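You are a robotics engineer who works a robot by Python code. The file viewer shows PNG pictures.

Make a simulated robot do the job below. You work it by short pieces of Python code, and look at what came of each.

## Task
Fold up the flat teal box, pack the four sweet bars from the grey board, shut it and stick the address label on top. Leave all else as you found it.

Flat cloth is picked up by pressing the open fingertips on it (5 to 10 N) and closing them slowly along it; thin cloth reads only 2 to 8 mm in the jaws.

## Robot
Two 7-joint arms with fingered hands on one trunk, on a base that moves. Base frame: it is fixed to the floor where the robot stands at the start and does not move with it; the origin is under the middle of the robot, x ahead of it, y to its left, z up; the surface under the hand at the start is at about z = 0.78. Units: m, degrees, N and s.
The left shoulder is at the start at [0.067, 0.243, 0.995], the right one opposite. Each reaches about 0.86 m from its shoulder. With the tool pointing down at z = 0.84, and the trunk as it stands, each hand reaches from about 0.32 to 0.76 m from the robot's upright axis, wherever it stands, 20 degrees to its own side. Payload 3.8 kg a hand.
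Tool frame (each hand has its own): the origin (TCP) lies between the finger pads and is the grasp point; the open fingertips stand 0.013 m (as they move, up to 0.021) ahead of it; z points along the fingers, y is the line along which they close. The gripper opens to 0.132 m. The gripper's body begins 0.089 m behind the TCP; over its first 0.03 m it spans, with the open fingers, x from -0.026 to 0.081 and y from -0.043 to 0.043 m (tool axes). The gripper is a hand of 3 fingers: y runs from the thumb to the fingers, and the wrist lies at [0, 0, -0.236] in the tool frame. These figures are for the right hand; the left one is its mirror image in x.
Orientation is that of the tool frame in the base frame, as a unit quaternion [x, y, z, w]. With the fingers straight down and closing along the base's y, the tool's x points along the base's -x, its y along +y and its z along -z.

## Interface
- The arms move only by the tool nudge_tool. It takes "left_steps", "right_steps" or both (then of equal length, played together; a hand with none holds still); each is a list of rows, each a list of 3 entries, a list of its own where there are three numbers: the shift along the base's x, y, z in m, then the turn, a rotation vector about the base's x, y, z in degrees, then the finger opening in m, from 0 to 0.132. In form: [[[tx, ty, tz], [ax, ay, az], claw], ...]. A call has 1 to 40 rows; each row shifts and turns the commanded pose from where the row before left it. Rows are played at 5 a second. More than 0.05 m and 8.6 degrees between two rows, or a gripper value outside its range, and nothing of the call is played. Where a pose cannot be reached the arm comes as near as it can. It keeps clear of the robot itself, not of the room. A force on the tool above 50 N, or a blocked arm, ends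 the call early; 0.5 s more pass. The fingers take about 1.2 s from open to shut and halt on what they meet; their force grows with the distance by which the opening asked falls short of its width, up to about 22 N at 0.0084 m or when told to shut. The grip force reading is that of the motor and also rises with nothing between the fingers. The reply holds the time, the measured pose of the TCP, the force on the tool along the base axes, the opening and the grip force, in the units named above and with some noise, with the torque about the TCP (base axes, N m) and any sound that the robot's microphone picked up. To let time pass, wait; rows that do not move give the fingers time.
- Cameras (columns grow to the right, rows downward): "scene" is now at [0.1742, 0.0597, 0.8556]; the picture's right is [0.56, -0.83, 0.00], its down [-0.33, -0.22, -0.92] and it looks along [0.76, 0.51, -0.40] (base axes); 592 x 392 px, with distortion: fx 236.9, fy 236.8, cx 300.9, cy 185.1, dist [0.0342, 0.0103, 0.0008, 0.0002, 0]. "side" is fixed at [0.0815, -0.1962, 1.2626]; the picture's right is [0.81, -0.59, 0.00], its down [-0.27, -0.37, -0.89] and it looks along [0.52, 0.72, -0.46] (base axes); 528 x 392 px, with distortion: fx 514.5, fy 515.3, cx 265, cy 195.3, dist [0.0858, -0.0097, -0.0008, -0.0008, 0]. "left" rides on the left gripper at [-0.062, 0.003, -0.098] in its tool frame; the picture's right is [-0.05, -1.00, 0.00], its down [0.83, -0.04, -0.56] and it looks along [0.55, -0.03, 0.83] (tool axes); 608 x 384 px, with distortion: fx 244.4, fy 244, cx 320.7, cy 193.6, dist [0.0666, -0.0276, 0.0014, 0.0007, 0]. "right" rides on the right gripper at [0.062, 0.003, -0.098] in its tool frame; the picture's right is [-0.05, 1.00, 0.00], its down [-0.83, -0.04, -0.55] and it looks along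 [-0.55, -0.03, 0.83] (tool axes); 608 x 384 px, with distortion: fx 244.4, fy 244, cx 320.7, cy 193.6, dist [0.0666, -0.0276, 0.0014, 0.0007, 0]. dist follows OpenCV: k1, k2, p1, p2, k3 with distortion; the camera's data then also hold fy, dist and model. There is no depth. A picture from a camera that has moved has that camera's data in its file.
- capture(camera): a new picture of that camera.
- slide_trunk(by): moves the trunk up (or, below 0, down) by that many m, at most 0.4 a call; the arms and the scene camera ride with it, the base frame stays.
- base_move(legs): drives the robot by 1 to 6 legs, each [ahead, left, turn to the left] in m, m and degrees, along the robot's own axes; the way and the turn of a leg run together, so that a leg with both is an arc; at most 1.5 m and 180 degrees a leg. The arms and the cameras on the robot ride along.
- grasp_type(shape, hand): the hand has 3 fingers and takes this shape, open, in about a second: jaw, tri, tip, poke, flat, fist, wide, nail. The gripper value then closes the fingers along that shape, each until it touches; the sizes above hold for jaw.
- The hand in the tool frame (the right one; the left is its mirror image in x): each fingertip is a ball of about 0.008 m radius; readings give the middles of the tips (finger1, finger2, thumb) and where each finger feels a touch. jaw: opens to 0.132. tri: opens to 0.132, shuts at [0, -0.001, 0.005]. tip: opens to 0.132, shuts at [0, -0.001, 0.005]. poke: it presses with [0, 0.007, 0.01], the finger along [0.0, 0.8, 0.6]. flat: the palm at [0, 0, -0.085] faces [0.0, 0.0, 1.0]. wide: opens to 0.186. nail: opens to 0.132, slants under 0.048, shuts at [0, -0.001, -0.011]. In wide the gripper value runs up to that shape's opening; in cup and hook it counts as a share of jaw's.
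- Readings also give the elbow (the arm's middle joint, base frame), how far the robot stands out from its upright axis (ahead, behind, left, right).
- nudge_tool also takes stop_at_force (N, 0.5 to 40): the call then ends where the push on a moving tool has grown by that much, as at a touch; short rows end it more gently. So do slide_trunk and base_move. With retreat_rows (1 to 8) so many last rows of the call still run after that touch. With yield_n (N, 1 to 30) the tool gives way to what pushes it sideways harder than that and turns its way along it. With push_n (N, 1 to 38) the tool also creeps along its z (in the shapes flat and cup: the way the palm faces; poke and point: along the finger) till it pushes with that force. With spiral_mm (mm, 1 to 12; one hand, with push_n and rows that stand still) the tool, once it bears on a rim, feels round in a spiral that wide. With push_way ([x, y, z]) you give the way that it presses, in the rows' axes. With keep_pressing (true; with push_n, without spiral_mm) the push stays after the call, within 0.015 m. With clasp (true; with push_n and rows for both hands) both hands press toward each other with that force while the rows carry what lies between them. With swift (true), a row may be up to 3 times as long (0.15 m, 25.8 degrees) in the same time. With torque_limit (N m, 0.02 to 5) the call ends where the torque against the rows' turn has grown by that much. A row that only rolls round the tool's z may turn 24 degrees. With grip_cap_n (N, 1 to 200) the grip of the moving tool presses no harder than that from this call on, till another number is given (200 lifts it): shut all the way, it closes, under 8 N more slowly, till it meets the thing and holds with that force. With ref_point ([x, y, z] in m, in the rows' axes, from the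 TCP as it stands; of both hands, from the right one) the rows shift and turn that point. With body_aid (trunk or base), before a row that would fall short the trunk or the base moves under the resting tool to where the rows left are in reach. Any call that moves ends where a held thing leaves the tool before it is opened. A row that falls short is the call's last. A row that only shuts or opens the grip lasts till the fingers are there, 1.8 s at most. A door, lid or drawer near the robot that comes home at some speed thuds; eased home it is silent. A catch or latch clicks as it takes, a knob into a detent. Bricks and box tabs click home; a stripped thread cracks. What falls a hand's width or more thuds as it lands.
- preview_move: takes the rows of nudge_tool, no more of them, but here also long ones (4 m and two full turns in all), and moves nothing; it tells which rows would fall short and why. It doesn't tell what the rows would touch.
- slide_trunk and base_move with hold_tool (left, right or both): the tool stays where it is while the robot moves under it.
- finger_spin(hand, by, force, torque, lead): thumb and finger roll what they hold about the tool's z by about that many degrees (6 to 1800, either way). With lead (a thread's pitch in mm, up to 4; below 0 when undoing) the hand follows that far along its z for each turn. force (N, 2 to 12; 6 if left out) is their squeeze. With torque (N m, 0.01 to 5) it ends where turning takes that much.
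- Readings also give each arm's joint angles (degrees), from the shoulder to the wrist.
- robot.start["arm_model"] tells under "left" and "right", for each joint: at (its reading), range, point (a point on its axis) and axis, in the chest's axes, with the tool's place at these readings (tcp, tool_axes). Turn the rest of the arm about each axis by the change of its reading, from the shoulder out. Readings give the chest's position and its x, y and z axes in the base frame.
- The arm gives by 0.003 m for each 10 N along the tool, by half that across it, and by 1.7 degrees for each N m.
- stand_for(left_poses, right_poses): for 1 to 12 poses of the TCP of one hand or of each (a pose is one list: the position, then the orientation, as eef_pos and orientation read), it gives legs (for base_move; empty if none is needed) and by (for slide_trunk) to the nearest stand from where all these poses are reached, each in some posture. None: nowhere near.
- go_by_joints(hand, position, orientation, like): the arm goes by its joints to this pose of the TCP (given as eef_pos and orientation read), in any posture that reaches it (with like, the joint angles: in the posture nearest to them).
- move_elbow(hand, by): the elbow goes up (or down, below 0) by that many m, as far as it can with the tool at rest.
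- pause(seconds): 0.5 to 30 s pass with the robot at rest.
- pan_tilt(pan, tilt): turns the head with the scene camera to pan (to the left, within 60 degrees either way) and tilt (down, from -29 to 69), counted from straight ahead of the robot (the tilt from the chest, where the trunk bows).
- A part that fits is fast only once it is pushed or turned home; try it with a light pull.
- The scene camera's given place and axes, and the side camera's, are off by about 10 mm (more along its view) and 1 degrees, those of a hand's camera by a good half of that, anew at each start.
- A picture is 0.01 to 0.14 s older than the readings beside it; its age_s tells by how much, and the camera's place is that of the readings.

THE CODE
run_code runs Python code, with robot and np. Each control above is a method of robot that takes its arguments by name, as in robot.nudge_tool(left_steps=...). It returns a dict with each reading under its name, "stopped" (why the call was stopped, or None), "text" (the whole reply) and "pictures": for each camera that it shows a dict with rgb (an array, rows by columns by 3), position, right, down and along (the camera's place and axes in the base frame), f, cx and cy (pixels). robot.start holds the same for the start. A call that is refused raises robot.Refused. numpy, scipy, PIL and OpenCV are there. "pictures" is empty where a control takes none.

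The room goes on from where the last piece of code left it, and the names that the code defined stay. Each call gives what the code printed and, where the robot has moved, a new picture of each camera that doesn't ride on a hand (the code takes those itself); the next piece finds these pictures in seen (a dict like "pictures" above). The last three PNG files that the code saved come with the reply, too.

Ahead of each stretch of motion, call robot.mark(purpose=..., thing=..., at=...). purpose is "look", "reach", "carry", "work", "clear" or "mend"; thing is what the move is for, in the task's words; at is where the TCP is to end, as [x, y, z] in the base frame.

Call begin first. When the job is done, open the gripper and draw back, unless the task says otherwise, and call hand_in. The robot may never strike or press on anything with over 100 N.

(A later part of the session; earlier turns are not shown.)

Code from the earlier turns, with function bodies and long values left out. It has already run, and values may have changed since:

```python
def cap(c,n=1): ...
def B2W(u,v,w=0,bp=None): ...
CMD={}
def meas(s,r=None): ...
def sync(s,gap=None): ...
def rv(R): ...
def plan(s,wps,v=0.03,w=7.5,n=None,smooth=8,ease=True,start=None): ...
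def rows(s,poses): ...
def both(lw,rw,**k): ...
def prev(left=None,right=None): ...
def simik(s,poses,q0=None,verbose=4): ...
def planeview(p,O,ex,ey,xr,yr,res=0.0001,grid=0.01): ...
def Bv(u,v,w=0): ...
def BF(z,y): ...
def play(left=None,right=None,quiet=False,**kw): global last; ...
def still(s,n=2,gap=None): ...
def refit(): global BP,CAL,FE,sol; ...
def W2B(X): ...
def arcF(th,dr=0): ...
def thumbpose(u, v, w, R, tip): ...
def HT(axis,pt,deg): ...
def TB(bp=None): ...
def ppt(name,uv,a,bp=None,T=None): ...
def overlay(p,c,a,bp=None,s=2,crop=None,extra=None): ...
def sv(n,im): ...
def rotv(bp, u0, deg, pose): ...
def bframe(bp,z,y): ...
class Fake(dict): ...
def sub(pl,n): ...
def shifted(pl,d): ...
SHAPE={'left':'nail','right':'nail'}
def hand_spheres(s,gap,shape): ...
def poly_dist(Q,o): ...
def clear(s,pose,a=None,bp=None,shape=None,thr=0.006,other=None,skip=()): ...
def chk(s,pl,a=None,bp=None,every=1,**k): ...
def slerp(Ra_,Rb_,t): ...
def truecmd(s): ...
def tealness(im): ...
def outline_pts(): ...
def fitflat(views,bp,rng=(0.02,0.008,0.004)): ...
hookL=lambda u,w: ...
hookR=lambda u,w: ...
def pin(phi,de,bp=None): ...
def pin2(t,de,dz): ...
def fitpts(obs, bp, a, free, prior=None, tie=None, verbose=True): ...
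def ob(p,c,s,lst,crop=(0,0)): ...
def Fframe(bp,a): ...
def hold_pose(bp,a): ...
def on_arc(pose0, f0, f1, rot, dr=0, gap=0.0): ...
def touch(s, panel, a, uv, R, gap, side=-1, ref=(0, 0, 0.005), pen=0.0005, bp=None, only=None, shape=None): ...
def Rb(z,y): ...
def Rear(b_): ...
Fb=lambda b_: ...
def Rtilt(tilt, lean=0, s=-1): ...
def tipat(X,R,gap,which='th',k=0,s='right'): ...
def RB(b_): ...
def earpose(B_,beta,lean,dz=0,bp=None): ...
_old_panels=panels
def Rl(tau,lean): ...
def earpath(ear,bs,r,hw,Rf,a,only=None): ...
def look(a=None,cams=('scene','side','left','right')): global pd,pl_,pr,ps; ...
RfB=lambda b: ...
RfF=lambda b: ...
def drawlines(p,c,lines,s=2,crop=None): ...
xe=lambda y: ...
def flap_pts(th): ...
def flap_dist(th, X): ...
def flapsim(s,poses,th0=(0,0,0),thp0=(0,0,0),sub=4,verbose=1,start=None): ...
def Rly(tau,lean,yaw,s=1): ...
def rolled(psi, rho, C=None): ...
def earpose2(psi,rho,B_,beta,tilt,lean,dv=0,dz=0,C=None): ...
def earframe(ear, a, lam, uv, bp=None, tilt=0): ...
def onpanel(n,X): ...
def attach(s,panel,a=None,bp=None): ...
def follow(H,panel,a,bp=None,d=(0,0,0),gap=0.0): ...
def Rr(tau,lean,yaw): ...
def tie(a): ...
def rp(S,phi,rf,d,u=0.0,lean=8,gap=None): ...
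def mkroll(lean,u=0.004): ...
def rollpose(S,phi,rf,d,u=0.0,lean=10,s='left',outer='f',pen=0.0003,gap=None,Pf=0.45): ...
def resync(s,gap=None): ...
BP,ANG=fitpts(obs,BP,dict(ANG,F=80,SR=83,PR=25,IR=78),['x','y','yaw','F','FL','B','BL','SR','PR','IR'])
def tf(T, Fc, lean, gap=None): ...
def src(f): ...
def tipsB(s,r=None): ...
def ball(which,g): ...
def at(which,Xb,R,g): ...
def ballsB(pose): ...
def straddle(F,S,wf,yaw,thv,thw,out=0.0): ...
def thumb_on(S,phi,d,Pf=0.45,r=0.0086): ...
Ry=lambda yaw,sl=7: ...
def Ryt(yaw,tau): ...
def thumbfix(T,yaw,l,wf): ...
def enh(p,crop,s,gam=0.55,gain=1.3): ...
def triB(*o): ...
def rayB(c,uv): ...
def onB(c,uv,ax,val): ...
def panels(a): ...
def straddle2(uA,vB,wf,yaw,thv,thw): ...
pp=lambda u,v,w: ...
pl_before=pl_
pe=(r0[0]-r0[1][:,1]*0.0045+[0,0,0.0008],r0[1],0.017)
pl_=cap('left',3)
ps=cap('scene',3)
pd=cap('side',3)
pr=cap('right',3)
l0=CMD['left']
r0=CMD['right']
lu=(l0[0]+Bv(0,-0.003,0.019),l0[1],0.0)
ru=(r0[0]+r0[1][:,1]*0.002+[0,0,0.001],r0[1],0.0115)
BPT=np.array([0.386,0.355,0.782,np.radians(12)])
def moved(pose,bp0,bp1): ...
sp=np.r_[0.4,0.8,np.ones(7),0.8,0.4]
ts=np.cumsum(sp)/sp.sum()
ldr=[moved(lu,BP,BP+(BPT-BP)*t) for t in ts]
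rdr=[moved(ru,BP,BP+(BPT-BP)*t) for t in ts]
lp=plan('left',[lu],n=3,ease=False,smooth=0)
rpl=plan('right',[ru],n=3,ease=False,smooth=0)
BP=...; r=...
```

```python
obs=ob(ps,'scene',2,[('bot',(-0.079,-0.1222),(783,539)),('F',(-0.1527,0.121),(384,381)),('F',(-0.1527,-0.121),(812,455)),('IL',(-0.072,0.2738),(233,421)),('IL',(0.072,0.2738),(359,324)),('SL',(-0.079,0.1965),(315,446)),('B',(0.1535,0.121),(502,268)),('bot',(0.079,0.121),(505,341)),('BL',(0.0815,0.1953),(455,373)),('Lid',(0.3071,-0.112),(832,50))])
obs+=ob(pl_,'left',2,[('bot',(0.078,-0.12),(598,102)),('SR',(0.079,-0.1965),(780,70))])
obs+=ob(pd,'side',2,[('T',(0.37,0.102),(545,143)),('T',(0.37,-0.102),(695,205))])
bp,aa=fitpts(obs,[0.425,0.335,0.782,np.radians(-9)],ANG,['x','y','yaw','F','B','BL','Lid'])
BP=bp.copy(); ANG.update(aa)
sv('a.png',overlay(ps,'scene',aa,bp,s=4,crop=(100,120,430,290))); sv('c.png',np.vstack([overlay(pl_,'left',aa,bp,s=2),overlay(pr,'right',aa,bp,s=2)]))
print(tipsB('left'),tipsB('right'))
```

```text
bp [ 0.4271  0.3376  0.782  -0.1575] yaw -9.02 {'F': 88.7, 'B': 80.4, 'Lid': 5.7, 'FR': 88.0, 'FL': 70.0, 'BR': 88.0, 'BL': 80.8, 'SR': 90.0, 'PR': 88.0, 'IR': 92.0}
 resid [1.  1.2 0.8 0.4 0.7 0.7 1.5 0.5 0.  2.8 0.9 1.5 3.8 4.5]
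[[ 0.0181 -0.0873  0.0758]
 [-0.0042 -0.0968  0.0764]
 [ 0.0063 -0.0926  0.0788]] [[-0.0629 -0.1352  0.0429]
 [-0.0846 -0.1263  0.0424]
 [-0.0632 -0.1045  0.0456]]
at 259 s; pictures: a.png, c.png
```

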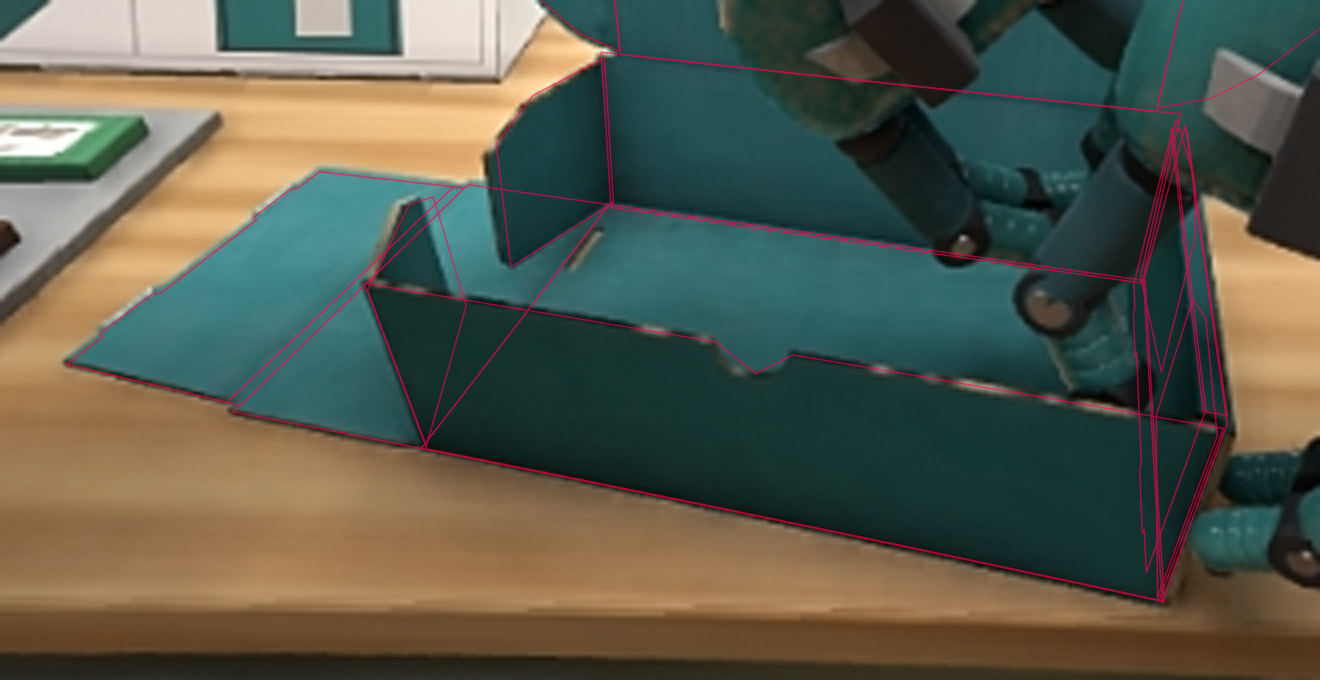

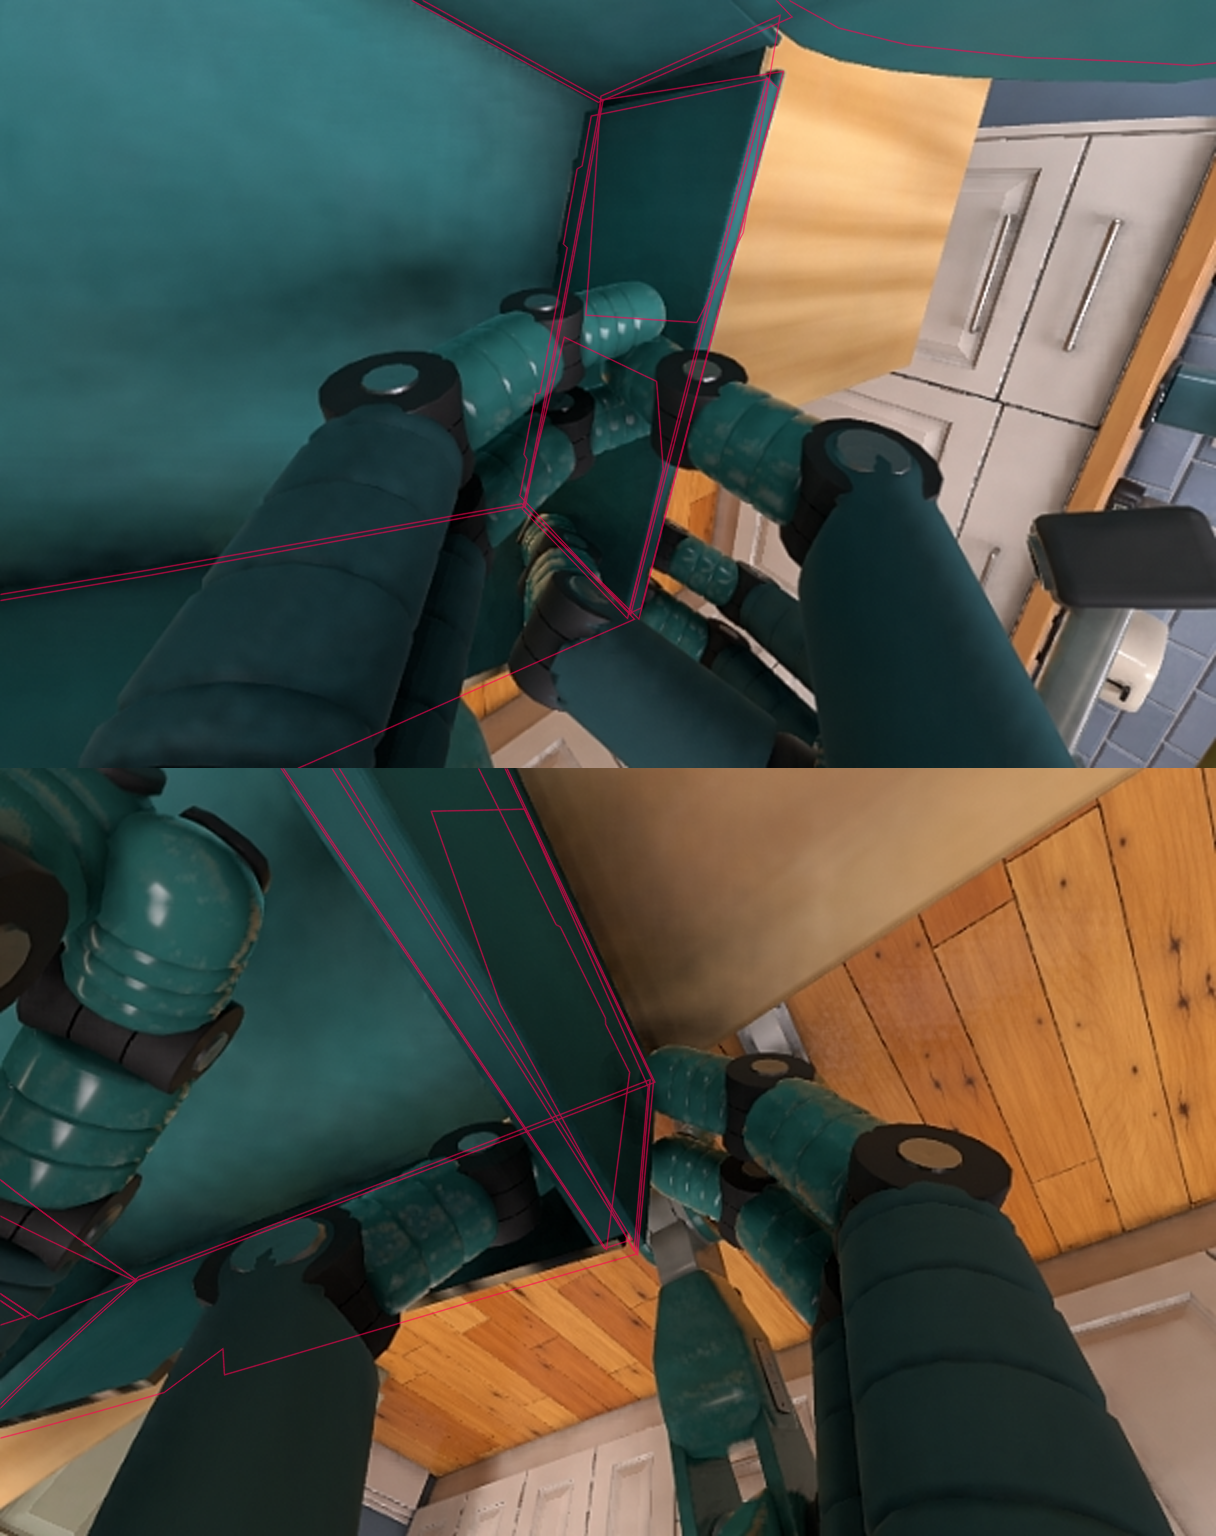

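```python
ANG.update(B=82,Lid=2,FL=64,BL=79,F=89)
BPN=BP.copy()
def inframe(bp,fn):
    global BP
    old=BP; BP=np.array(bp,float)
    try: return fn()
    finally: BP=old
def hookpath():
    P=lambda u,v,w,tau,lean,yaw,g=0.0:(B2W(u,v,w),Rly(tau,lean,yaw),g)
    wait=P(-0.078,0.315,-0.005,78,10,26,0.004)
    h=[P(-0.062,0.262,-0.040,80,10,26,0.004),P(-0.056,0.238,-0.036,80,10,26,0.004),P(-0.056,0.232,-0.003,80,10,26,0.004),P(-0.052,0.222,0.034,76,10,22,0.006),P(-0.042,0.206,0.060,70,10,12,0.014)]
    rl=[rollpose(S,phi,rf,d,u=u,lean=10)[0] for S,phi,rf,d,u in ((52,28,0.060,0.035,-0.03),(66,45,0.056,0.035,-0.02),(80,70,0.052,0.035,-0.012),(88,95,0.05,0.035,-0.01),(89.5,118,0.045,0.036,-0.01),(89.5,138,0.04,0.04,-0.01),(89.5,155,0.033,0.044,-0.01),(89.5,172,0.028,0.046,-0.01))]
    return wait,h,rl
wait,hk,rl=inframe(BPT,hookpath)
l0=CMD['left']
lw=[(l0[0]+Bv(-0.006,0.012,0.028),l0[1],0.004),(B2W(-0.035,0.03,0.125),slerp(l0[1],wait[1],0.2),0.004),(B2W(-0.10,0.17,0.115),slerp(l0[1],wait[1],0.6),0.004),(wait[0]+[0.0,-0.03,0.06],slerp(l0[1],wait[1],0.92),0.004),wait]
lp=plan('left',lw,v=0.04,w=7.5)
print(len(lp)); chk('left',lp,ANG,thr=0.012)
full=lp+plan('left',hk+rl,start=wait,v=0.018)
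_=simik('left',full,verbose=3)
prev(left=lp+plan('left',hk+rl,start=wait,v=0.03))
def sim_():
    pl=plan('left',hk+rl,start=wait,v=0.015)
    chk('left',pl,None,thr=0.012)
    return flapsim('left',pl,start=wait,sub=3)
_=inframe(BPT,sim_)
```

```text
15
l 0 [0.415 0.256 0.875] [  67.   41.  -62.  108. -120.   52.   -3.] 0.0 0.0 elb [0.26 0.68 1.05] wr [0.36 0.4  1.05]
l 3 [0.399 0.357 0.904] [  57.   61.  -56.  122. -116.   42.   -6.] 0.0 0.0 elb [0.19 0.79 1.07] wr [0.32 0.52 1.06]
l 6 [0.371 0.467 0.901] [  40.   83.  -54.  128. -103.   14.  -22.] 0.0 0.0 elb [0.09 0.86 1.13] wr [0.27 0.64 1.02]
l 9 [0.315 0.556 0.875] [-11.  72.  -9. 123. -50.  22. -92.] 0.0 0.0 elb [-0.06  0.86  1.06] wr [0.19 0.73 0.96]
l 12 [0.244 0.623 0.824] [ -28.   50.    6.  111.  -42.   45. -116.] 0.0 0.0 elb [-0.17  0.8   1.  ] wr [0.1  0.8  0.88]
l 15 [0.248 0.64  0.772] [ -22.   43.    4.   97.  -41.   53. -123.] 0.0 0.0 elb [-0.16  0.77  0.96] wr [0.1  0.82 0.82]
l 18 [0.269 0.602 0.745] [ -16.   38.   -1.   93.  -45.   52. -124.] 0.0 0.0 elb [-0.14  0.75  0.93] wr [0.12 0.78 0.79]
l 21 [0.283 0.571 0.772] [ -16.   39.   -3.  102.  -48.   45. -118.] 0.0 0.0 elb [-0.14  0.76  0.94] wr [0.13 0.75 0.81]
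l 24 [0.292 0.558 0.823] [ -15.   51.   -5.  113.  -52.   38. -104.] 0.0 0.0 elb [-0.11  0.81  0.98] wr [0.16 0.75 0.89]
l 27 [0.307 0.54  0.844] [  -6.   50.   -6.  105.  -45.   51. -105.] 0.0 0.0 elb [-0.08  0.8   0.96] wr [0.21 0.75 0.88]
l 30 [0.316 0.527 0.848] [   0.   36.   -7.   88.  -33.   69. -112.] 0.0 0.0 elb [-0.05  0.74  0.9 ] wr [0.23 0.74 0.79]
l 33 [0.329 0.509 0.856] [   1.   44.   -9.   99.  -41.   56. -103.] 0.0 0.0 elb [-0.04  0.78  0.93] wr [0.24 0.73 0.85]
l 36 [0.341 0.488 0.86 ] [  8.  63. -21. 115. -60.  34. -78.] 0.0 0.0 elb [0.   0.84 1.01] wr [0.26 0.69 0.94]
l 39 [0.35  0.47  0.856] [  35.   77.  -47.  126. -102.   31.  -25.] 0.0 0.0 elb [0.09 0.85 1.09] wr [0.27 0.63 1.02]
l 42 [0.353 0.46  0.841] [  50.   66.  -53.  128. -119.   63.   -5.] 0.0 0.0 elb [0.16 0.81 1.07] wr [0.29 0.55 1.05]
l 45 [0.351 0.467 0.815] [  60.   57.  -62.  124. -123.   82.   -0.] 0.0 0.0 elb [0.21 0.77 1.06] wr [0.31 0.49 1.05]
PREVIEW: every row is in reach
left fingertips at the last pose, as now bent (base frame): [[0.364, 0.472, 0.816], [0.341, 0.463, 0.814], [0.352, 0.466, 0.818]]
  l 4 ['table:f1tip0 8']
  l 5 ['table:f1tip0 2']
  l 6 ['table:f1tip0 -2']
  l 7 ['table:f1tip0 -2']
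  l 8 ['table:f1tip0 -3']
  l 9 ['table:f1tip0 1']
  l 10 ['table:f1mid 10']
  l 11 ['table:f1prox0 12']
  l 14 ['table:f1prox0 12']
  l 15 ['table:f1prox0 5']
  l 16 ['table:f1prox0 -1']
  l 17 ['table:f1prox0 -6']
  l 18 ['table:f1prox0 -7']
  l 19 ['table:f1prox0 0']
  l 20 ['table:f1prox0 9']
0 [-0.076  0.309 -0.009] 0.004 [-0. -0. -0.] []
1 [-0.073  0.298 -0.016] 0.004 [-0. -0. -0.] []
2 [-0.069  0.286 -0.024] 0.004 [-0. -0. -0.] []
3 [-0.066  0.274 -0.032] 0.004 [-0. -0. -0.] []
4 [-0.062  0.261 -0.038] 0.004 [2. 2. 2.] [('thmid', 'I', np.float64(-0.0))]
5 [-0.058  0.247 -0.037] 0.004 [5. 4. 4.] [('thprox0', 'I', np.float64(-0.0))]
6 [-0.056  0.237 -0.028] 0.004 [9. 5. 5.] [('thprox0', 'I', np.float64(-0.0))]
7 [-0.056  0.234 -0.013] 0.004 [13.  7.  7.] [('thprox0', 'I', np.float64(-0.1))]
8 [-0.055  0.231  0.002] 0.004 [17. 10.  9.] [('thprox0', 'I', np.float64(-0.1))]
9 [-0.054  0.227  0.016] 0.005 [21. 12. 11.] [('thprox0', 'I', np.float64(-0.1))]
10 [-0.052  0.223  0.03 ] 0.006 [15.  6.  5.] [('thtip0', 'I', np.float64(-0.2))]
11 [-0.049  0.216  0.043] 0.009 [20.  9.  7.] [('f2tip0', 'I', np.float64(-0.1))]
12 [-0.044  0.209  0.055] 0.013 [27.  9.  8.] [('f2tip0', 'I', np.float64(-0.2))]
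13 [-0.041  0.203  0.061] 0.018 [32.  9.  7.] [('f2tip0', 'I', np.float64(-0.2))]
14 [-0.038  0.198  0.062] 0.023 [36.  7.  5.] [('f2tip0', 'I', np.float64(-0.3)), ('thmid', 'I', np.float64(0.1)), ('thmid', 'I', np.float64(-0.0))]
15 [-0.036  0.193  0.063] 0.028 [39.  1.  0.] [('f2tip0', 'P', np.float64(-0.4)), ('thprox', 'I', np.float64(-0.1))]
16 [-0.034  0.188  0.065] 0.033 [42. -1. -1.] [('f1tip0', 'S', np.float64(0.2)), ('f2tip0', 'S', np.float64(-2.6)), ('thmid', 'I', np.float64(-0.2)), ('thprox0', 'I', np.float64(-0.1)), ('thprox', 'I', np.float64(-3.3))]
17 [-0.032  0.183  0.066] 0.038 [44. -5. -5.] [('f1tip0', 'S', np.float64(-2.0)), ('f2tip0', 'S', np.float64(-5.4)), ('f2tip', 'S', np.float64(-0.7)), ('thmid', 'I', np.float64(-1.3)), ('thprox0', 'I', np.float64(-2.3)), ('thprox', 'I', np.float64(-5.7))]
18 [-0.03   0.178  0.068] 0.042 [48. -7. -7.] [('f1tip0', 'S', np.float64(-3.3)), ('f2tip0', 'S', np.float64(-7.0)), ('f2tip', 'S', np.float64(-2.2)), ('thmid', 'I', np.float64(-0.5)), ('thmid', 'I', np.float64(-3.1)), ('thprox0', 'I', np.float64(-4.9)), ('thprox', 'I', np.float64(-7.3))]
19 [-0.027  0.17   0.071] 0.043 [53. -6. -6.] [('f1tip0', 'S', np.float64(-2.6)), ('f2tip0', 'S', np.float64(-6.3)), ('f2tip', 'S', np.float64(-1.5)), ('thmid', 'I', np.float64(0.2)), ('thmid', 'I', np.float64(-2.5)), ('thprox0', 'I', np.float64(-4.9)), ('thprox', 'I', np.float64(-8.7)), ('thprox', 'I', np.float64(-0.2))]
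20 [-0.024  0.162  0.074] 0.045 [57. -5. -4.] [('f1tip0', 'S', np.float64(-2.0)), ('f2tip0', 'S', np.float64(-5.5)), ('f2tip', 'S', np.float64(-0.8)), ('thmid', 'I', np.float64(-1.7)), ('thprox0', 'I', np.float64(-4.2)), ('thprox', 'I', np.float64(-9.4)), ('thprox', 'I', np.float64(-1.2))]
21 [-0.021  0.155  0.077] 0.046 [62. -4. -4.] [('f1tip0', 'S', np.float64(-1.7)), ('f2tip0', 'S', np.float64(-5.1)), ('f2tip', 'S', np.float64(-0.5)), ('thprox0', 'I', np.float64(-1.0)), ('thprox', 'I', np.float64(-8.7)), ('thprox', 'I', np.float64(-3.9))]
22 [-0.018  0.147  0.078] 0.046 [65. -5. -4.] [('f1tip0', 'S', np.float64(-2.2)), ('f2tip0', 'S', np.float64(-5.5)), ('f2tip', 'S', np.float64(-1.0)), ('thprox', 'I', np.float64(-1.1)), ('thprox', 'I', np.float64(-8.1)), ('thprox', 'I', np.float64(-2.9))]
23 [-0.016  0.14   0.078] 0.047 [68. -5. -5.] [('f1tip0', 'S', np.float64(-2.7)), ('f2tip0', 'S', np.float64(-5.7)), ('f2tip', 'S', np.float64(-1.5)), ('thprox', 'I', np.float64(-2.1)), ('thprox', 'I', np.float64(-6.6)), ('thprox', 'I', np.float64(-0.1))]
24 [-0.014  0.132  0.078] 0.047 [73. -4. -4.] [('f1tip0', 'S', np.float64(-2.2)), ('f2tip0', 'S', np.float64(-5.1)), ('f2tip', 'S', np.float64(-1.0)), ('thprox', 'I', np.float64(-0.3)), ('thprox', 'I', np.float64(-6.5)), ('thprox', 'I', np.float64(-1.8))]
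25 [-0.012  0.125  0.076] 0.047 [76. -4. -3.] [('f1tip0', 'S', np.float64(-2.3)), ('f2tip0', 'S', np.float64(-5.0)), ('f2tip', 'S', np.float64(-1.1)), ('thprox', 'I', np.float64(-2.6)), ('thprox', 'I', np.float64(-4.2))]
26 [-0.012  0.12   0.074] 0.045 [79. -3. -3.] [('f1tip0', 'S', np.float64(-2.2)), ('f2tip0', 'S', np.float64(-4.7)), ('f2tip', 'S', np.float64(-1.0)), ('thprox', 'I', np.float64(-3.5))]
27 [-0.011  0.114  0.071] 0.044 [83. -2. -2.] [('f1tip0', 'S', np.float64(-1.8)), ('f2tip0', 'S', np.float64(-4.0)), ('f2tip', 'S', np.float64(-0.6)), ('thprox', 'I', np.float64(-2.1))]
28 [-0.011  0.111  0.065] 0.041 [86. -1. -1.] [('f1tip0', 'S', np.float64(-0.7)), ('f2tip0', 'S', np.float64(-2.6)), ('thprox', 'I', np.float64(-2.0)), ('body', 'I', np.float64(-2.1))]
29 [-0.011  0.109  0.058] 0.037 [88.  2.  4.] [('f1tip0', 'S', np.float64(-0.3)), ('f2tip0', 'S', np.float64(-1.8)), ('thprox', 'I', np.float64(-3.8)), ('body', 'I', np.float64(-4.8))]
30 [-0.011  0.109  0.05 ] 0.033 [87.  7. 13.] [('f1tip0', 'S', np.float64(-1.2)), ('f2tip0', 'S', np.float64(-2.2)), ('f2tip', 'S', np.float64(-0.0)), ('thprox', 'I', np.float64(-5.7)), ('body', 'I', np.float64(-5.6))]
31 [-0.011  0.113  0.039] 0.023 [87. 10. 22.] [('f1tip0', 'S', np.float64(-1.5)), ('f1tip', 'S', np.float64(0.2)), ('f2tip0', 'S', np.float64(-2.0)), ('f2tip', 'S', np.float64(-0.3)), ('thprox', 'I', np.float64(-6.7)), ('body', 'I', np.float64(-5.3))]
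32 [-0.011  0.117  0.033] 0.012 [87. 11. 25.] [('f1tip0', 'S', np.float64(-1.8)), ('f1tip', 'S', np.float64(-0.2)), ('f2tip0', 'S', np.float64(-2.1)), ('f2tip', 'S', np.float64(-0.5)), ('thprox', 'I', np.float64(-6.9)), ('body', 'I', np.float64(-5.4))]
at 261 s; pictures: scene, side
```

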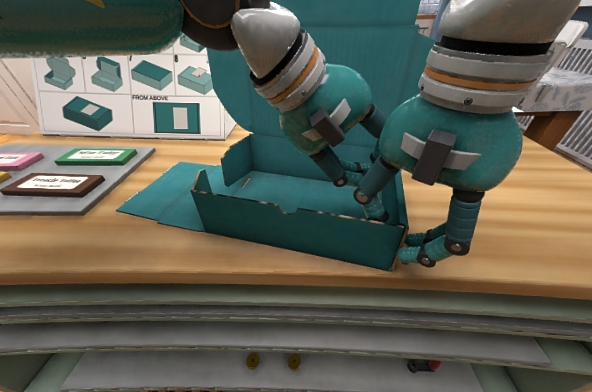

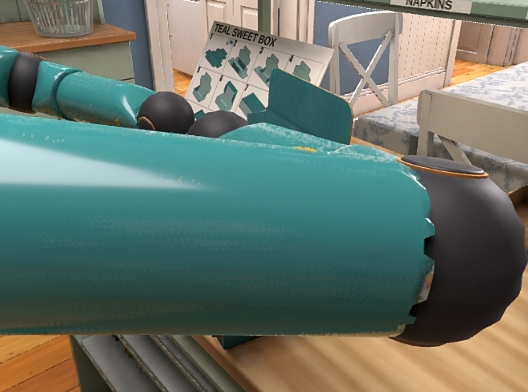

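```python
BPT=np.array([0.399,0.352,0.782,np.radians(20)])
def hookpath():
    P=lambda u,v,w,tau,lean,yaw,g=0.0:(B2W(u,v,w),Rly(tau,lean,yaw),g)
    wait=P(-0.070,0.315,-0.012,78,2,12,0.004)
    h=[P(-0.054,0.268,-0.042,80,2,9,0.004),P(-0.05,0.238,-0.036,80,2,9,0.004),P(-0.05,0.232,-0.003,80,2,9,0.004),P(-0.047,0.222,0.036,80,2,7,0.004),P(-0.04,0.206,0.066,80,3,3,0.004),P(-0.032,0.188,0.082,78,5,0,0.012)]
    rl=[rollpose(S,phi,rf,d,u=u,lean=8)[0] for S,phi,rf,d,u in ((60,42,0.064,0.032,-0.022),(72,58,0.06,0.034,-0.015),(82,76,0.054,0.035,-0.01),(88,95,0.05,0.035,-0.008),(89.5,118,0.045,0.036,-0.008),(89.5,138,0.04,0.04,-0.008),(89.5,155,0.033,0.044,-0.008),(89.5,172,0.028,0.046,-0.008))]
    return wait,h,rl
wait,hk,rl=inframe(BPT,hookpath)
def sim_():
    pl=plan('left',hk+rl,start=wait,v=0.015)
    chk('left',pl,None,thr=0.012)
    print([round(np.degrees(np.arccos(-p[1][2,2]))) for p in pl])
    return flapsim('left',pl,start=wait,sub=3)
_=inframe(BPT,sim_)
```

```text
l 4 ['table:cam 8']
  l 5 ['table:cam 1']
  l 6 ['table:cam -2']
  l 7 ['table:cam -0']
  l 8 ['table:f1tip0 8']
  l 9 ['table:f1tip0 8']
[78, 79, 79, 80, 80, 80, 80, 80, 80, 80, 80, 80, 80, 80, 78, 82, 88, 83, 76, 69, 61, 54, 47, 39, 32, 25, 18, 13, 10]
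0 [-0.068  0.309 -0.016] 0.004 [-0. -0. -0.] []
1 [-0.064  0.298 -0.023] 0.004 [-0. -0. -0.] []
2 [-0.06   0.286 -0.03 ] 0.004 [-0. -0. -0.] []
3 [-0.056  0.274 -0.038] 0.004 [-0. -0. -0.] []
4 [-0.053  0.26  -0.04 ] 0.004 [0. 2. 2.] [('thmid', 'I', np.float64(-0.0)), ('thmid', 'I', np.float64(0.1))]
5 [-0.051  0.246 -0.037] 0.004 [5. 4. 4.] [('thprox0', 'I', np.float64(-0.0))]
6 [-0.05   0.236 -0.026] 0.004 [9. 6. 5.] [('thprox0', 'I', np.float64(-0.0))]
7 [-0.05   0.234 -0.012] 0.004 [12.  8.  7.] [('thprox0', 'I', np.float64(-0.1))]
8 [-0.05   0.231  0.003] 0.004 [16. 10.  9.] [('thprox0', 'I', np.float64(-0.1))]
9 [-0.048  0.227  0.017] 0.004 [19. 12. 11.] [('thprox0', 'I', np.float64(-0.1))]
10 [-0.047  0.223  0.031] 0.004 [15.  5.  5.] [('f2tip0', 'I', np.float64(-0.2)), ('thmid0', 'I', np.float64(-0.1))]
11 [-0.045  0.217  0.045] 0.004 [26.  1. -0.] [('f1tip0', 'I', np.float64(-0.2)), ('f2tip0', 'I', np.float64(-0.4)), ('thmid0', 'I', np.float64(-0.3))]
12 [-0.042  0.211  0.057] 0.004 [34. -1. -1.] [('f1tip0', 'I', np.float64(-1.6)), ('f2tip0', 'I', np.float64(-1.6)), ('thtip', 'I', np.float64(0.2)), ('thtip', 'I', np.float64(-0.4)), ('thmid0', 'I', np.float64(-2.0))]
13 [-0.038  0.202  0.069] 0.006 [41. -1. -2.] [('f1tip0', 'I', np.float64(-3.0)), ('f2tip0', 'I', np.float64(-2.5)), ('thtip', 'I', np.float64(-0.5)), ('thmid0', 'I', np.float64(-2.6)), ('thmid', 'I', np.float64(-0.8))]
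14 [-0.034  0.192  0.078] 0.011 [49. -2. -2.] [('f1tip0', 'I', np.float64(-3.2)), ('f2tip0', 'I', np.float64(-2.0)), ('thmid0', 'I', np.float64(-2.1)), ('thmid', 'I', np.float64(-1.2)), ('thmid', 'I', np.float64(-0.2))]
15 [-0.028  0.18   0.08 ] 0.021 [53. -2. -2.] [('f1tip0', 'I', np.float64(-2.1)), ('f2tip0', 'I', np.float64(-2.2)), ('thmid0', 'I', np.float64(0.3)), ('thmid', 'I', np.float64(-0.3)), ('thmid', 'I', np.float64(-0.8)), ('thmid', 'I', np.float64(-1.2))]
16 [-0.024  0.169  0.077] 0.034 [56. -4. -4.] [('f1tip0', 'S', np.float64(-2.3)), ('f2tip0', 'S', np.float64(-4.6)), ('f2tip', 'S', np.float64(0.0)), ('thmid', 'I', np.float64(-0.4)), ('thprox0', 'I', np.float64(-1.4)), ('thprox', 'I', np.float64(-5.7)), ('thprox', 'I', np.float64(0.1))]
17 [-0.021  0.16   0.077] 0.037 [60. -4. -4.] [('f1tip0', 'S', np.float64(-1.9)), ('f2tip0', 'S', np.float64(-4.6)), ('f2tip', 'S', np.float64(-0.0)), ('thprox0', 'I', np.float64(-0.6)), ('thprox', 'I', np.float64(-7.5)), ('thprox', 'I', np.float64(-3.0))]
18 [-0.018  0.152  0.079] 0.039 [64. -4. -4.] [('f1tip0', 'S', np.float64(-2.2)), ('f2tip0', 'S', np.float64(-4.8)), ('f2tip', 'S', np.float64(-0.3)), ('thprox', 'I', np.float64(-2.7)), ('thprox', 'I', np.float64(-5.8))]
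19 [-0.016  0.144  0.081] 0.041 [68. -3. -3.] [('f1tip0', 'S', np.float64(-1.8)), ('f2tip0', 'S', np.float64(-4.3)), ('f2tip', 'S', np.float64(0.0)), ('thprox', 'I', np.float64(-0.4)), ('thprox', 'I', np.float64(-5.4)), ('thprox', 'I', np.float64(-0.5))]
20 [-0.014  0.135  0.08 ] 0.043 [72. -3. -3.] [('f1tip0', 'S', np.float64(-2.1)), ('f2tip0', 'S', np.float64(-4.4)), ('f2tip', 'S', np.float64(-0.3)), ('thprox', 'I', np.float64(-2.0)), ('thprox', 'I', np.float64(-4.3))]
21 [-0.011  0.127  0.078] 0.044 [76. -3. -3.] [('f1tip0', 'S', np.float64(-2.2)), ('f2tip0', 'S', np.float64(-4.3)), ('f2tip', 'S', np.float64(-0.4)), ('thprox', 'I', np.float64(-3.7)), ('thprox', 'I', np.float64(-1.6))]
22 [-0.01   0.12   0.075] 0.044 [80. -3. -3.] [('f1tip0', 'S', np.float64(-2.0)), ('f2tip0', 'S', np.float64(-4.0)), ('f2tip', 'S', np.float64(-0.3)), ('thprox', 'I', np.float64(-0.8)), ('thprox', 'I', np.float64(-3.8))]
23 [-0.009  0.114  0.071] 0.043 [83. -2. -2.] [('f1tip0', 'S', np.float64(-2.1)), ('f2tip0', 'S', np.float64(-3.9)), ('f2tip', 'S', np.float64(-0.4)), ('thprox', 'I', np.float64(-2.2))]
24 [-0.009  0.111  0.065] 0.04 [86. -1. -1.] [('f1tip0', 'S', np.float64(-1.0)), ('f2tip0', 'S', np.float64(-2.6)), ('thprox', 'I', np.float64(-1.9)), ('body', 'I', np.float64(-1.8))]
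25 [-0.009  0.109  0.058] 0.037 [88.  1.  4.] [('f1tip0', 'S', np.float64(-0.3)), ('f2tip0', 'S', np.float64(-1.6)), ('thprox', 'I', np.float64(-3.6)), ('body', 'I', np.float64(-4.7))]
26 [-0.009  0.109  0.05 ] 0.032 [87.  6. 13.] [('f1tip0', 'S', np.float64(-1.3)), ('f2tip0', 'S', np.float64(-2.1)), ('f2tip', 'S', np.float64(0.1)), ('thprox', 'I', np.float64(-5.5)), ('body', 'I', np.float64(-5.5))]
27 [-0.009  0.113  0.039] 0.023 [87.  9. 23.] [('f1tip0', 'S', np.float64(-1.6)), ('f1tip', 'S', np.float64(0.1)), ('f2tip0', 'S', np.float64(-1.9)), ('f2tip', 'S', np.float64(-0.2)), ('thprox', 'I', np.float64(-6.7)), ('body', 'I', np.float64(-5.3))]
28 [-0.009  0.117  0.033] 0.012 [87. 10. 26.] [('f1tip0', 'S', np.float64(-1.8)), ('f1tip', 'S', np.float64(-0.2)), ('f2tip0', 'S', np.float64(-2.0)), ('f2tip', 'S', np.float64(-0.5)), ('thprox', 'I', np.float64(-6.9)), ('body', 'I', np.float64(-5.4))]
at 261 s; pictures: none, as the robot has not moved
```

```python
s_=src(flapsim).replace('(a-8,a+8)','(a-1.2,a+1.2)'); exec(s_)
BPT=np.array([0.394,0.352,0.782,np.radians(20)])
def hookpath():
    P=lambda u,v,w,tau,lean,yaw,g=0.0:(B2W(u,v,w),Rly(tau,lean,yaw),g)
    wait=P(-0.070,0.315,-0.012,78,4,14,0.004)
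    h=[P(-0.054,0.268,-0.042,80,4,12,0.004),P(-0.05,0.238,-0.036,80,4,12,0.004),P(-0.05,0.230,-0.003,80,4,11,0.004),P(-0.046,0.217,0.034,80,4,8,0.004),P(-0.04,0.202,0.064,80,4,3,0.004),P(-0.032,0.186,0.082,78,5,0,0.012)]
    rl=[rollpose(S,phi,rf,d,u=u,lean=8)[0] for S,phi,rf,d,u in ((60,46,0.064,0.032,-0.022),(72,60,0.06,0.034,-0.015),(82,76,0.054,0.035,-0.01),(88,95,0.05,0.035,-0.008),(89.5,118,0.045,0.036,-0.008),(89.5,138,0.04,0.04,-0.008),(89.5,155,0.033,0.044,-0.008),(89.5,172,0.028,0.046,-0.008))]
    return wait,h,rl
wait,hk,rl=inframe(BPT,hookpath)
def sim_():
    pl=plan('left',hk+rl,start=wait,v=0.015)
    chk('left',pl,None,thr=0.012)
    return flapsim('left',pl,start=wait,sub=12)
_=inframe(BPT,sim_)
```

```text
l 6 ['table:cam 9']
  l 7 ['table:cam 10']
  l 9 ['table:f1tip0 11']
0 [-0.068  0.309 -0.016] 0.004 [-0. -0. -0.] []
1 [-0.064  0.298 -0.023] 0.004 [-0. -0. -0.] []
2 [-0.06   0.286 -0.031] 0.004 [-0. -0. -0.] []
3 [-0.056  0.274 -0.038] 0.004 [-0. -0. -0.] []
4 [-0.053  0.259 -0.04 ] 0.004 [1. 2. 2.] [('thmid', 'I', np.float64(-0.0))]
5 [-0.051  0.245 -0.037] 0.004 [5. 4. 4.] [('thprox0', 'I', np.float64(-0.0))]
6 [-0.05   0.236 -0.026] 0.004 [9. 6. 5.] [('thprox0', 'I', np.float64(-0.0))]
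7 [-0.05   0.232 -0.011] 0.004 [13.  8.  7.] [('thprox0', 'I', np.float64(-0.1))]
8 [-0.049  0.228  0.003] 0.004 [17. 10.  9.] [('thprox0', 'I', np.float64(-0.1))]
9 [-0.048  0.223  0.017] 0.004 [21. 12. 11.] [('thprox0', 'I', np.float64(-0.1))]
10 [-0.046  0.218  0.031] 0.004 [26. 12. 11.] [('thtip0', 'I', np.float64(-0.1)), ('thprox0', 'I', np.float64(-0.0))]
11 [-0.044  0.212  0.045] 0.004 [35. 11. 10.] [('thtip0', 'I', np.float64(-0.2))]
12 [-0.041  0.205  0.058] 0.004 [42. 13. 11.] [('thtip0', 'I', np.float64(-0.2))]
13 [-0.037  0.197  0.07 ] 0.007 [48. 16. 13.] [('thtip0', 'I', np.float64(-0.2))]
14 [-0.032  0.187  0.08 ] 0.012 [52. 20. 17.] [('thtip0', 'I', np.float64(-0.3))]
15 [-0.027  0.174  0.079] 0.026 [57. 24. 21.] [('f2tip0', 'S', np.float64(0.2)), ('thtip0', 'I', np.float64(-0.3))]
16 [-0.022  0.163  0.077] 0.037 [62. 26. 22.] [('f2tip0', 'S', np.float64(-0.0)), ('thtip0', 'I', np.float64(-0.3))]
17 [-0.019  0.154  0.079] 0.039 [67. 29. 25.] [('f2tip0', 'S', np.float64(-0.0)), ('thtip0', 'I', np.float64(-0.4))]
18 [-0.016  0.145  0.081] 0.041 [71. 32. 28.] [('f2tip0', 'S', np.float64(-0.1)), ('thtip0', 'I', np.float64(-0.4))]
19 [-0.014  0.137  0.08 ] 0.042 [76. 36. 31.] [('f2tip0', 'S', np.float64(-0.1)), ('thtip0', 'I', np.float64(-0.4))]
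20 [-0.012  0.127  0.078] 0.044 [80. 39. 35.] [('f2tip0', 'S', np.float64(-0.2)), ('thtip0', 'I', np.float64(-0.5))]
21 [-0.01   0.12   0.075] 0.044 [84. 44. 39.] [('f2tip0', 'S', np.float64(-0.3)), ('thtip0', 'I', np.float64(-0.5))]
22 [-0.009  0.114  0.071] 0.043 [87. 49. 44.] [('f2tip0', 'S', np.float64(-0.4)), ('thtip0', 'I', np.float64(-0.6))]
23 [-0.009  0.111  0.065] 0.041 [89. 56. 51.] [('f2tip0', 'S', np.float64(-0.6)), ('thtip0', 'I', np.float64(-0.7))]
24 [-0.009  0.109  0.058] 0.037 [89. 64. 59.] [('f2tip0', 'S', np.float64(-1.0)), ('thtip0', 'I', np.float64(-0.7))]
25 [-0.009  0.109  0.05 ] 0.032 [89. 71. 67.] [('f1tip0', 'S', np.float64(-0.2)), ('f2tip0', 'S', np.float64(-1.1)), ('thtip0', 'I', np.float64(-0.8))]
26 [-0.009  0.113  0.039] 0.023 [88. 80. 78.] [('f1tip0', 'S', np.float64(-0.7)), ('f2tip0', 'S', np.float64(-1.1)), ('thtip0', 'I', np.float64(-0.8))]
27 [-0.009  0.117  0.033] 0.012 [89. 87. 86.] [('f1tip0', 'S', np.float64(-1.0)), ('f2tip0', 'S', np.float64(-1.3)), ('thtip0', 'I', np.float64(-0.9))]
at 261 s; pictures: none, as the robot has not moved
```

```python
BP=BPN.copy()
l0=CMD['left']; r0=CMD['right']
lw=[(l0[0]+Bv(-0.006,0.012,0.028),l0[1],0.004),(B2W(-0.035,0.03,0.125),slerp(l0[1],wait[1],0.2),0.004),(B2W(-0.11,0.16,0.115),slerp(l0[1],wait[1],0.6),0.004),(wait[0]+[0.0,-0.02,0.06],slerp(l0[1],wait[1],0.92),0.004),wait]
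lp=plan('left',lw,v=0.04,w=7.5)
Rf=Ryt(168,0)
press=(B2W(-0.012,0.0,0.0103),Rf,0.10)
rw=[(r0[0]+[0,0,0.012]+Bv(0.002,0.001,0),r0[1],0.02),(r0[0]+[0,0,0.058]+Bv(0.003,0.002,0),r0[1],0.024),(B2W(-0.025,-0.03,0.10),slerp(r0[1],Rf,0.8),0.07),(B2W(-0.012,0.0,0.06),Rf,0.10),(B2W(-0.012,0,0.022),Rf,0.10)]
rpl=still('right',2)+plan('right',rw,v=0.03); rpl+=plan('right',[press],start=rw[-1],n=2,ease=False,smooth=0)
print(len(lp),len(rpl))
for i in range(len(rpl)):
    c=clear('right',rpl[i],ANG,other=lp[min(i,len(lp)-1)],thr=0.008)
    if c: print(i,c)
chk('left',lp,ANG,thr=0.012)
sp=np.r_[0.4,0.8,np.ones(5),0.8,0.4]; ts=np.cumsum(sp)/sp.sum()
rdr=[moved(press,BP,BP+(BPT-BP)*t) for t in ts]
prev(left=lp,right=rpl+rdr)
```

```text
15 14
0 ['F:f2tip0 -1', 'FR:f2tip0 -1', 'SR:f2tip0 -1', 'PR:thmid0 7', 'IR:thtip0 1', 'otherhand:thprox0 5']
1 ['F:f2tip0 -1', 'FR:f2tip0 -1', 'SR:f2tip0 -1', 'PR:thmid0 7', 'IR:thtip0 1']
2 ['F:f2tip0 1', 'FR:f2tip0 1', 'SR:f2tip0 1', 'PR:f2mid0 8', 'IR:thtip0 6']
3 ['F:f2tip0 3', 'FR:f2tip0 4', 'SR:f2tip0 2', 'PR:f2tip0 4']
12 ['table:thtip0 4', 'bot:thtip0 2']
13 ['table:thtip0 -1', 'bot:thtip0 -3']
PREVIEW: every row is in reach
left fingertips at the last pose, as now bent (base frame): [[0.233, 0.627, 0.772], [0.213, 0.614, 0.774], [0.222, 0.622, 0.775]]
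right fingertips at the last pose, as now bent (base frame): [[0.397, 0.336, 0.787], [0.373, 0.333, 0.787], [0.381, 0.363, 0.788]]
at 263 s; pictures: scene, side
```

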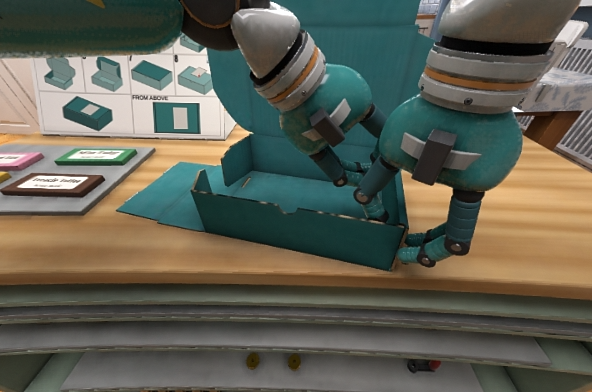

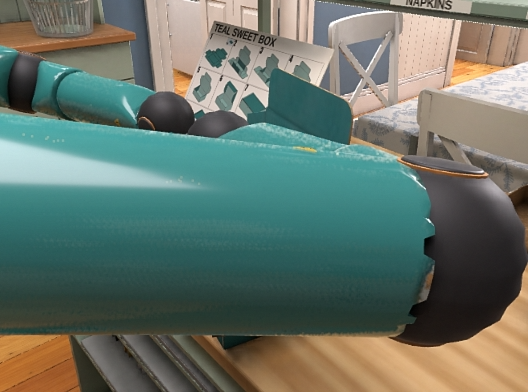

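```python
rw=[(r0[0]+[0,0,0.004]+Bv(-0.002,0,0),r0[1],0.022),(r0[0]+[0,0,0.058]+Bv(-0.002,0.0,0),r0[1],0.026),(B2W(-0.028,-0.03,0.10),slerp(r0[1],Rf,0.8),0.07),(B2W(-0.012,0.0,0.06),Rf,0.10),(B2W(-0.012,0,0.022),Rf,0.10)]
rpl=plan('right',rw[:1],n=2,ease=False,smooth=0)+plan('right',rw[1:],v=0.03,start=rw[0]); rpl+=plan('right',[press],start=rw[-1],n=2,ease=False,smooth=0)
robot.mark(purpose='reach',thing='teal box, floor and left flap',at=[float(x) for x in press[0]])
r=play(left=lp,right=rpl)
print(tipsB('right'))
if 3<r['right_contact_force'][2]<16 and not r['stopped']:
    robot.mark(purpose='work',thing='teal box',at=[float(x) for x in rdr[-1][0]])
    r=play(right=rdr)
    BP=BPT.copy()
look(ANG)
```

```text
t 267.3 stopped None
left pos [0.2206, 0.6242, 0.7746] q [-0.21, 0.75, -0.591, 0.211] F [0.1, -0.6, -0.7] gap 0.0036 grip 0.1 wide J [-24.2, 48.6, -0.8, 99.8, -36.1, 52.8, -121.6]
right pos [0.4149, 0.3409, 0.7966] q [0.983, -0.182, 0.0, 0.002] F [-1.3, 0.5, 10.3] gap 0.0999 grip 0.0 jaw J [86.9, 23.4, -80.9, 79.4, -101.4, 78.4, 5.8]
  >> right_touch: [[0.0111, 0.0623, 0.0131], [-0.0116, 0.063, 0.013], [0.0007, -0.0653, 0.0134]]
  >> left joints allow a turn about the tool's z of: [70.0, -360.0]
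  >> right joints allow a turn about the tool's z of: [170.0, -170.0]
  >> stops so far: 1
[[-0.013  -0.0591  0.0102]
 [-0.0367 -0.0537  0.01  ]
 [-0.0003  0.0594  0.0104]]
t 269.4 stopped None
right pos [0.3835, 0.3485, 0.7956] q [0.998, 0.066, 0.004, 0.002] F [1.5, -0.6, 10.5] gap 0.0997 grip 0.0 jaw J [88.0, 23.8, -83.5, 86.3, -102.0, 77.4, -15.6]
  >> right_touch: [[0.008, 0.0604, 0.014], [-0.0134, 0.0626, 0.0138], [-0.0033, -0.064, 0.0128]]
  >> right joints allow a turn about the tool's z of: [220.0, -150.0]
  >> stops so far: 1
at 269 s; pictures: scene, side, a.png, c.png, b.png
```

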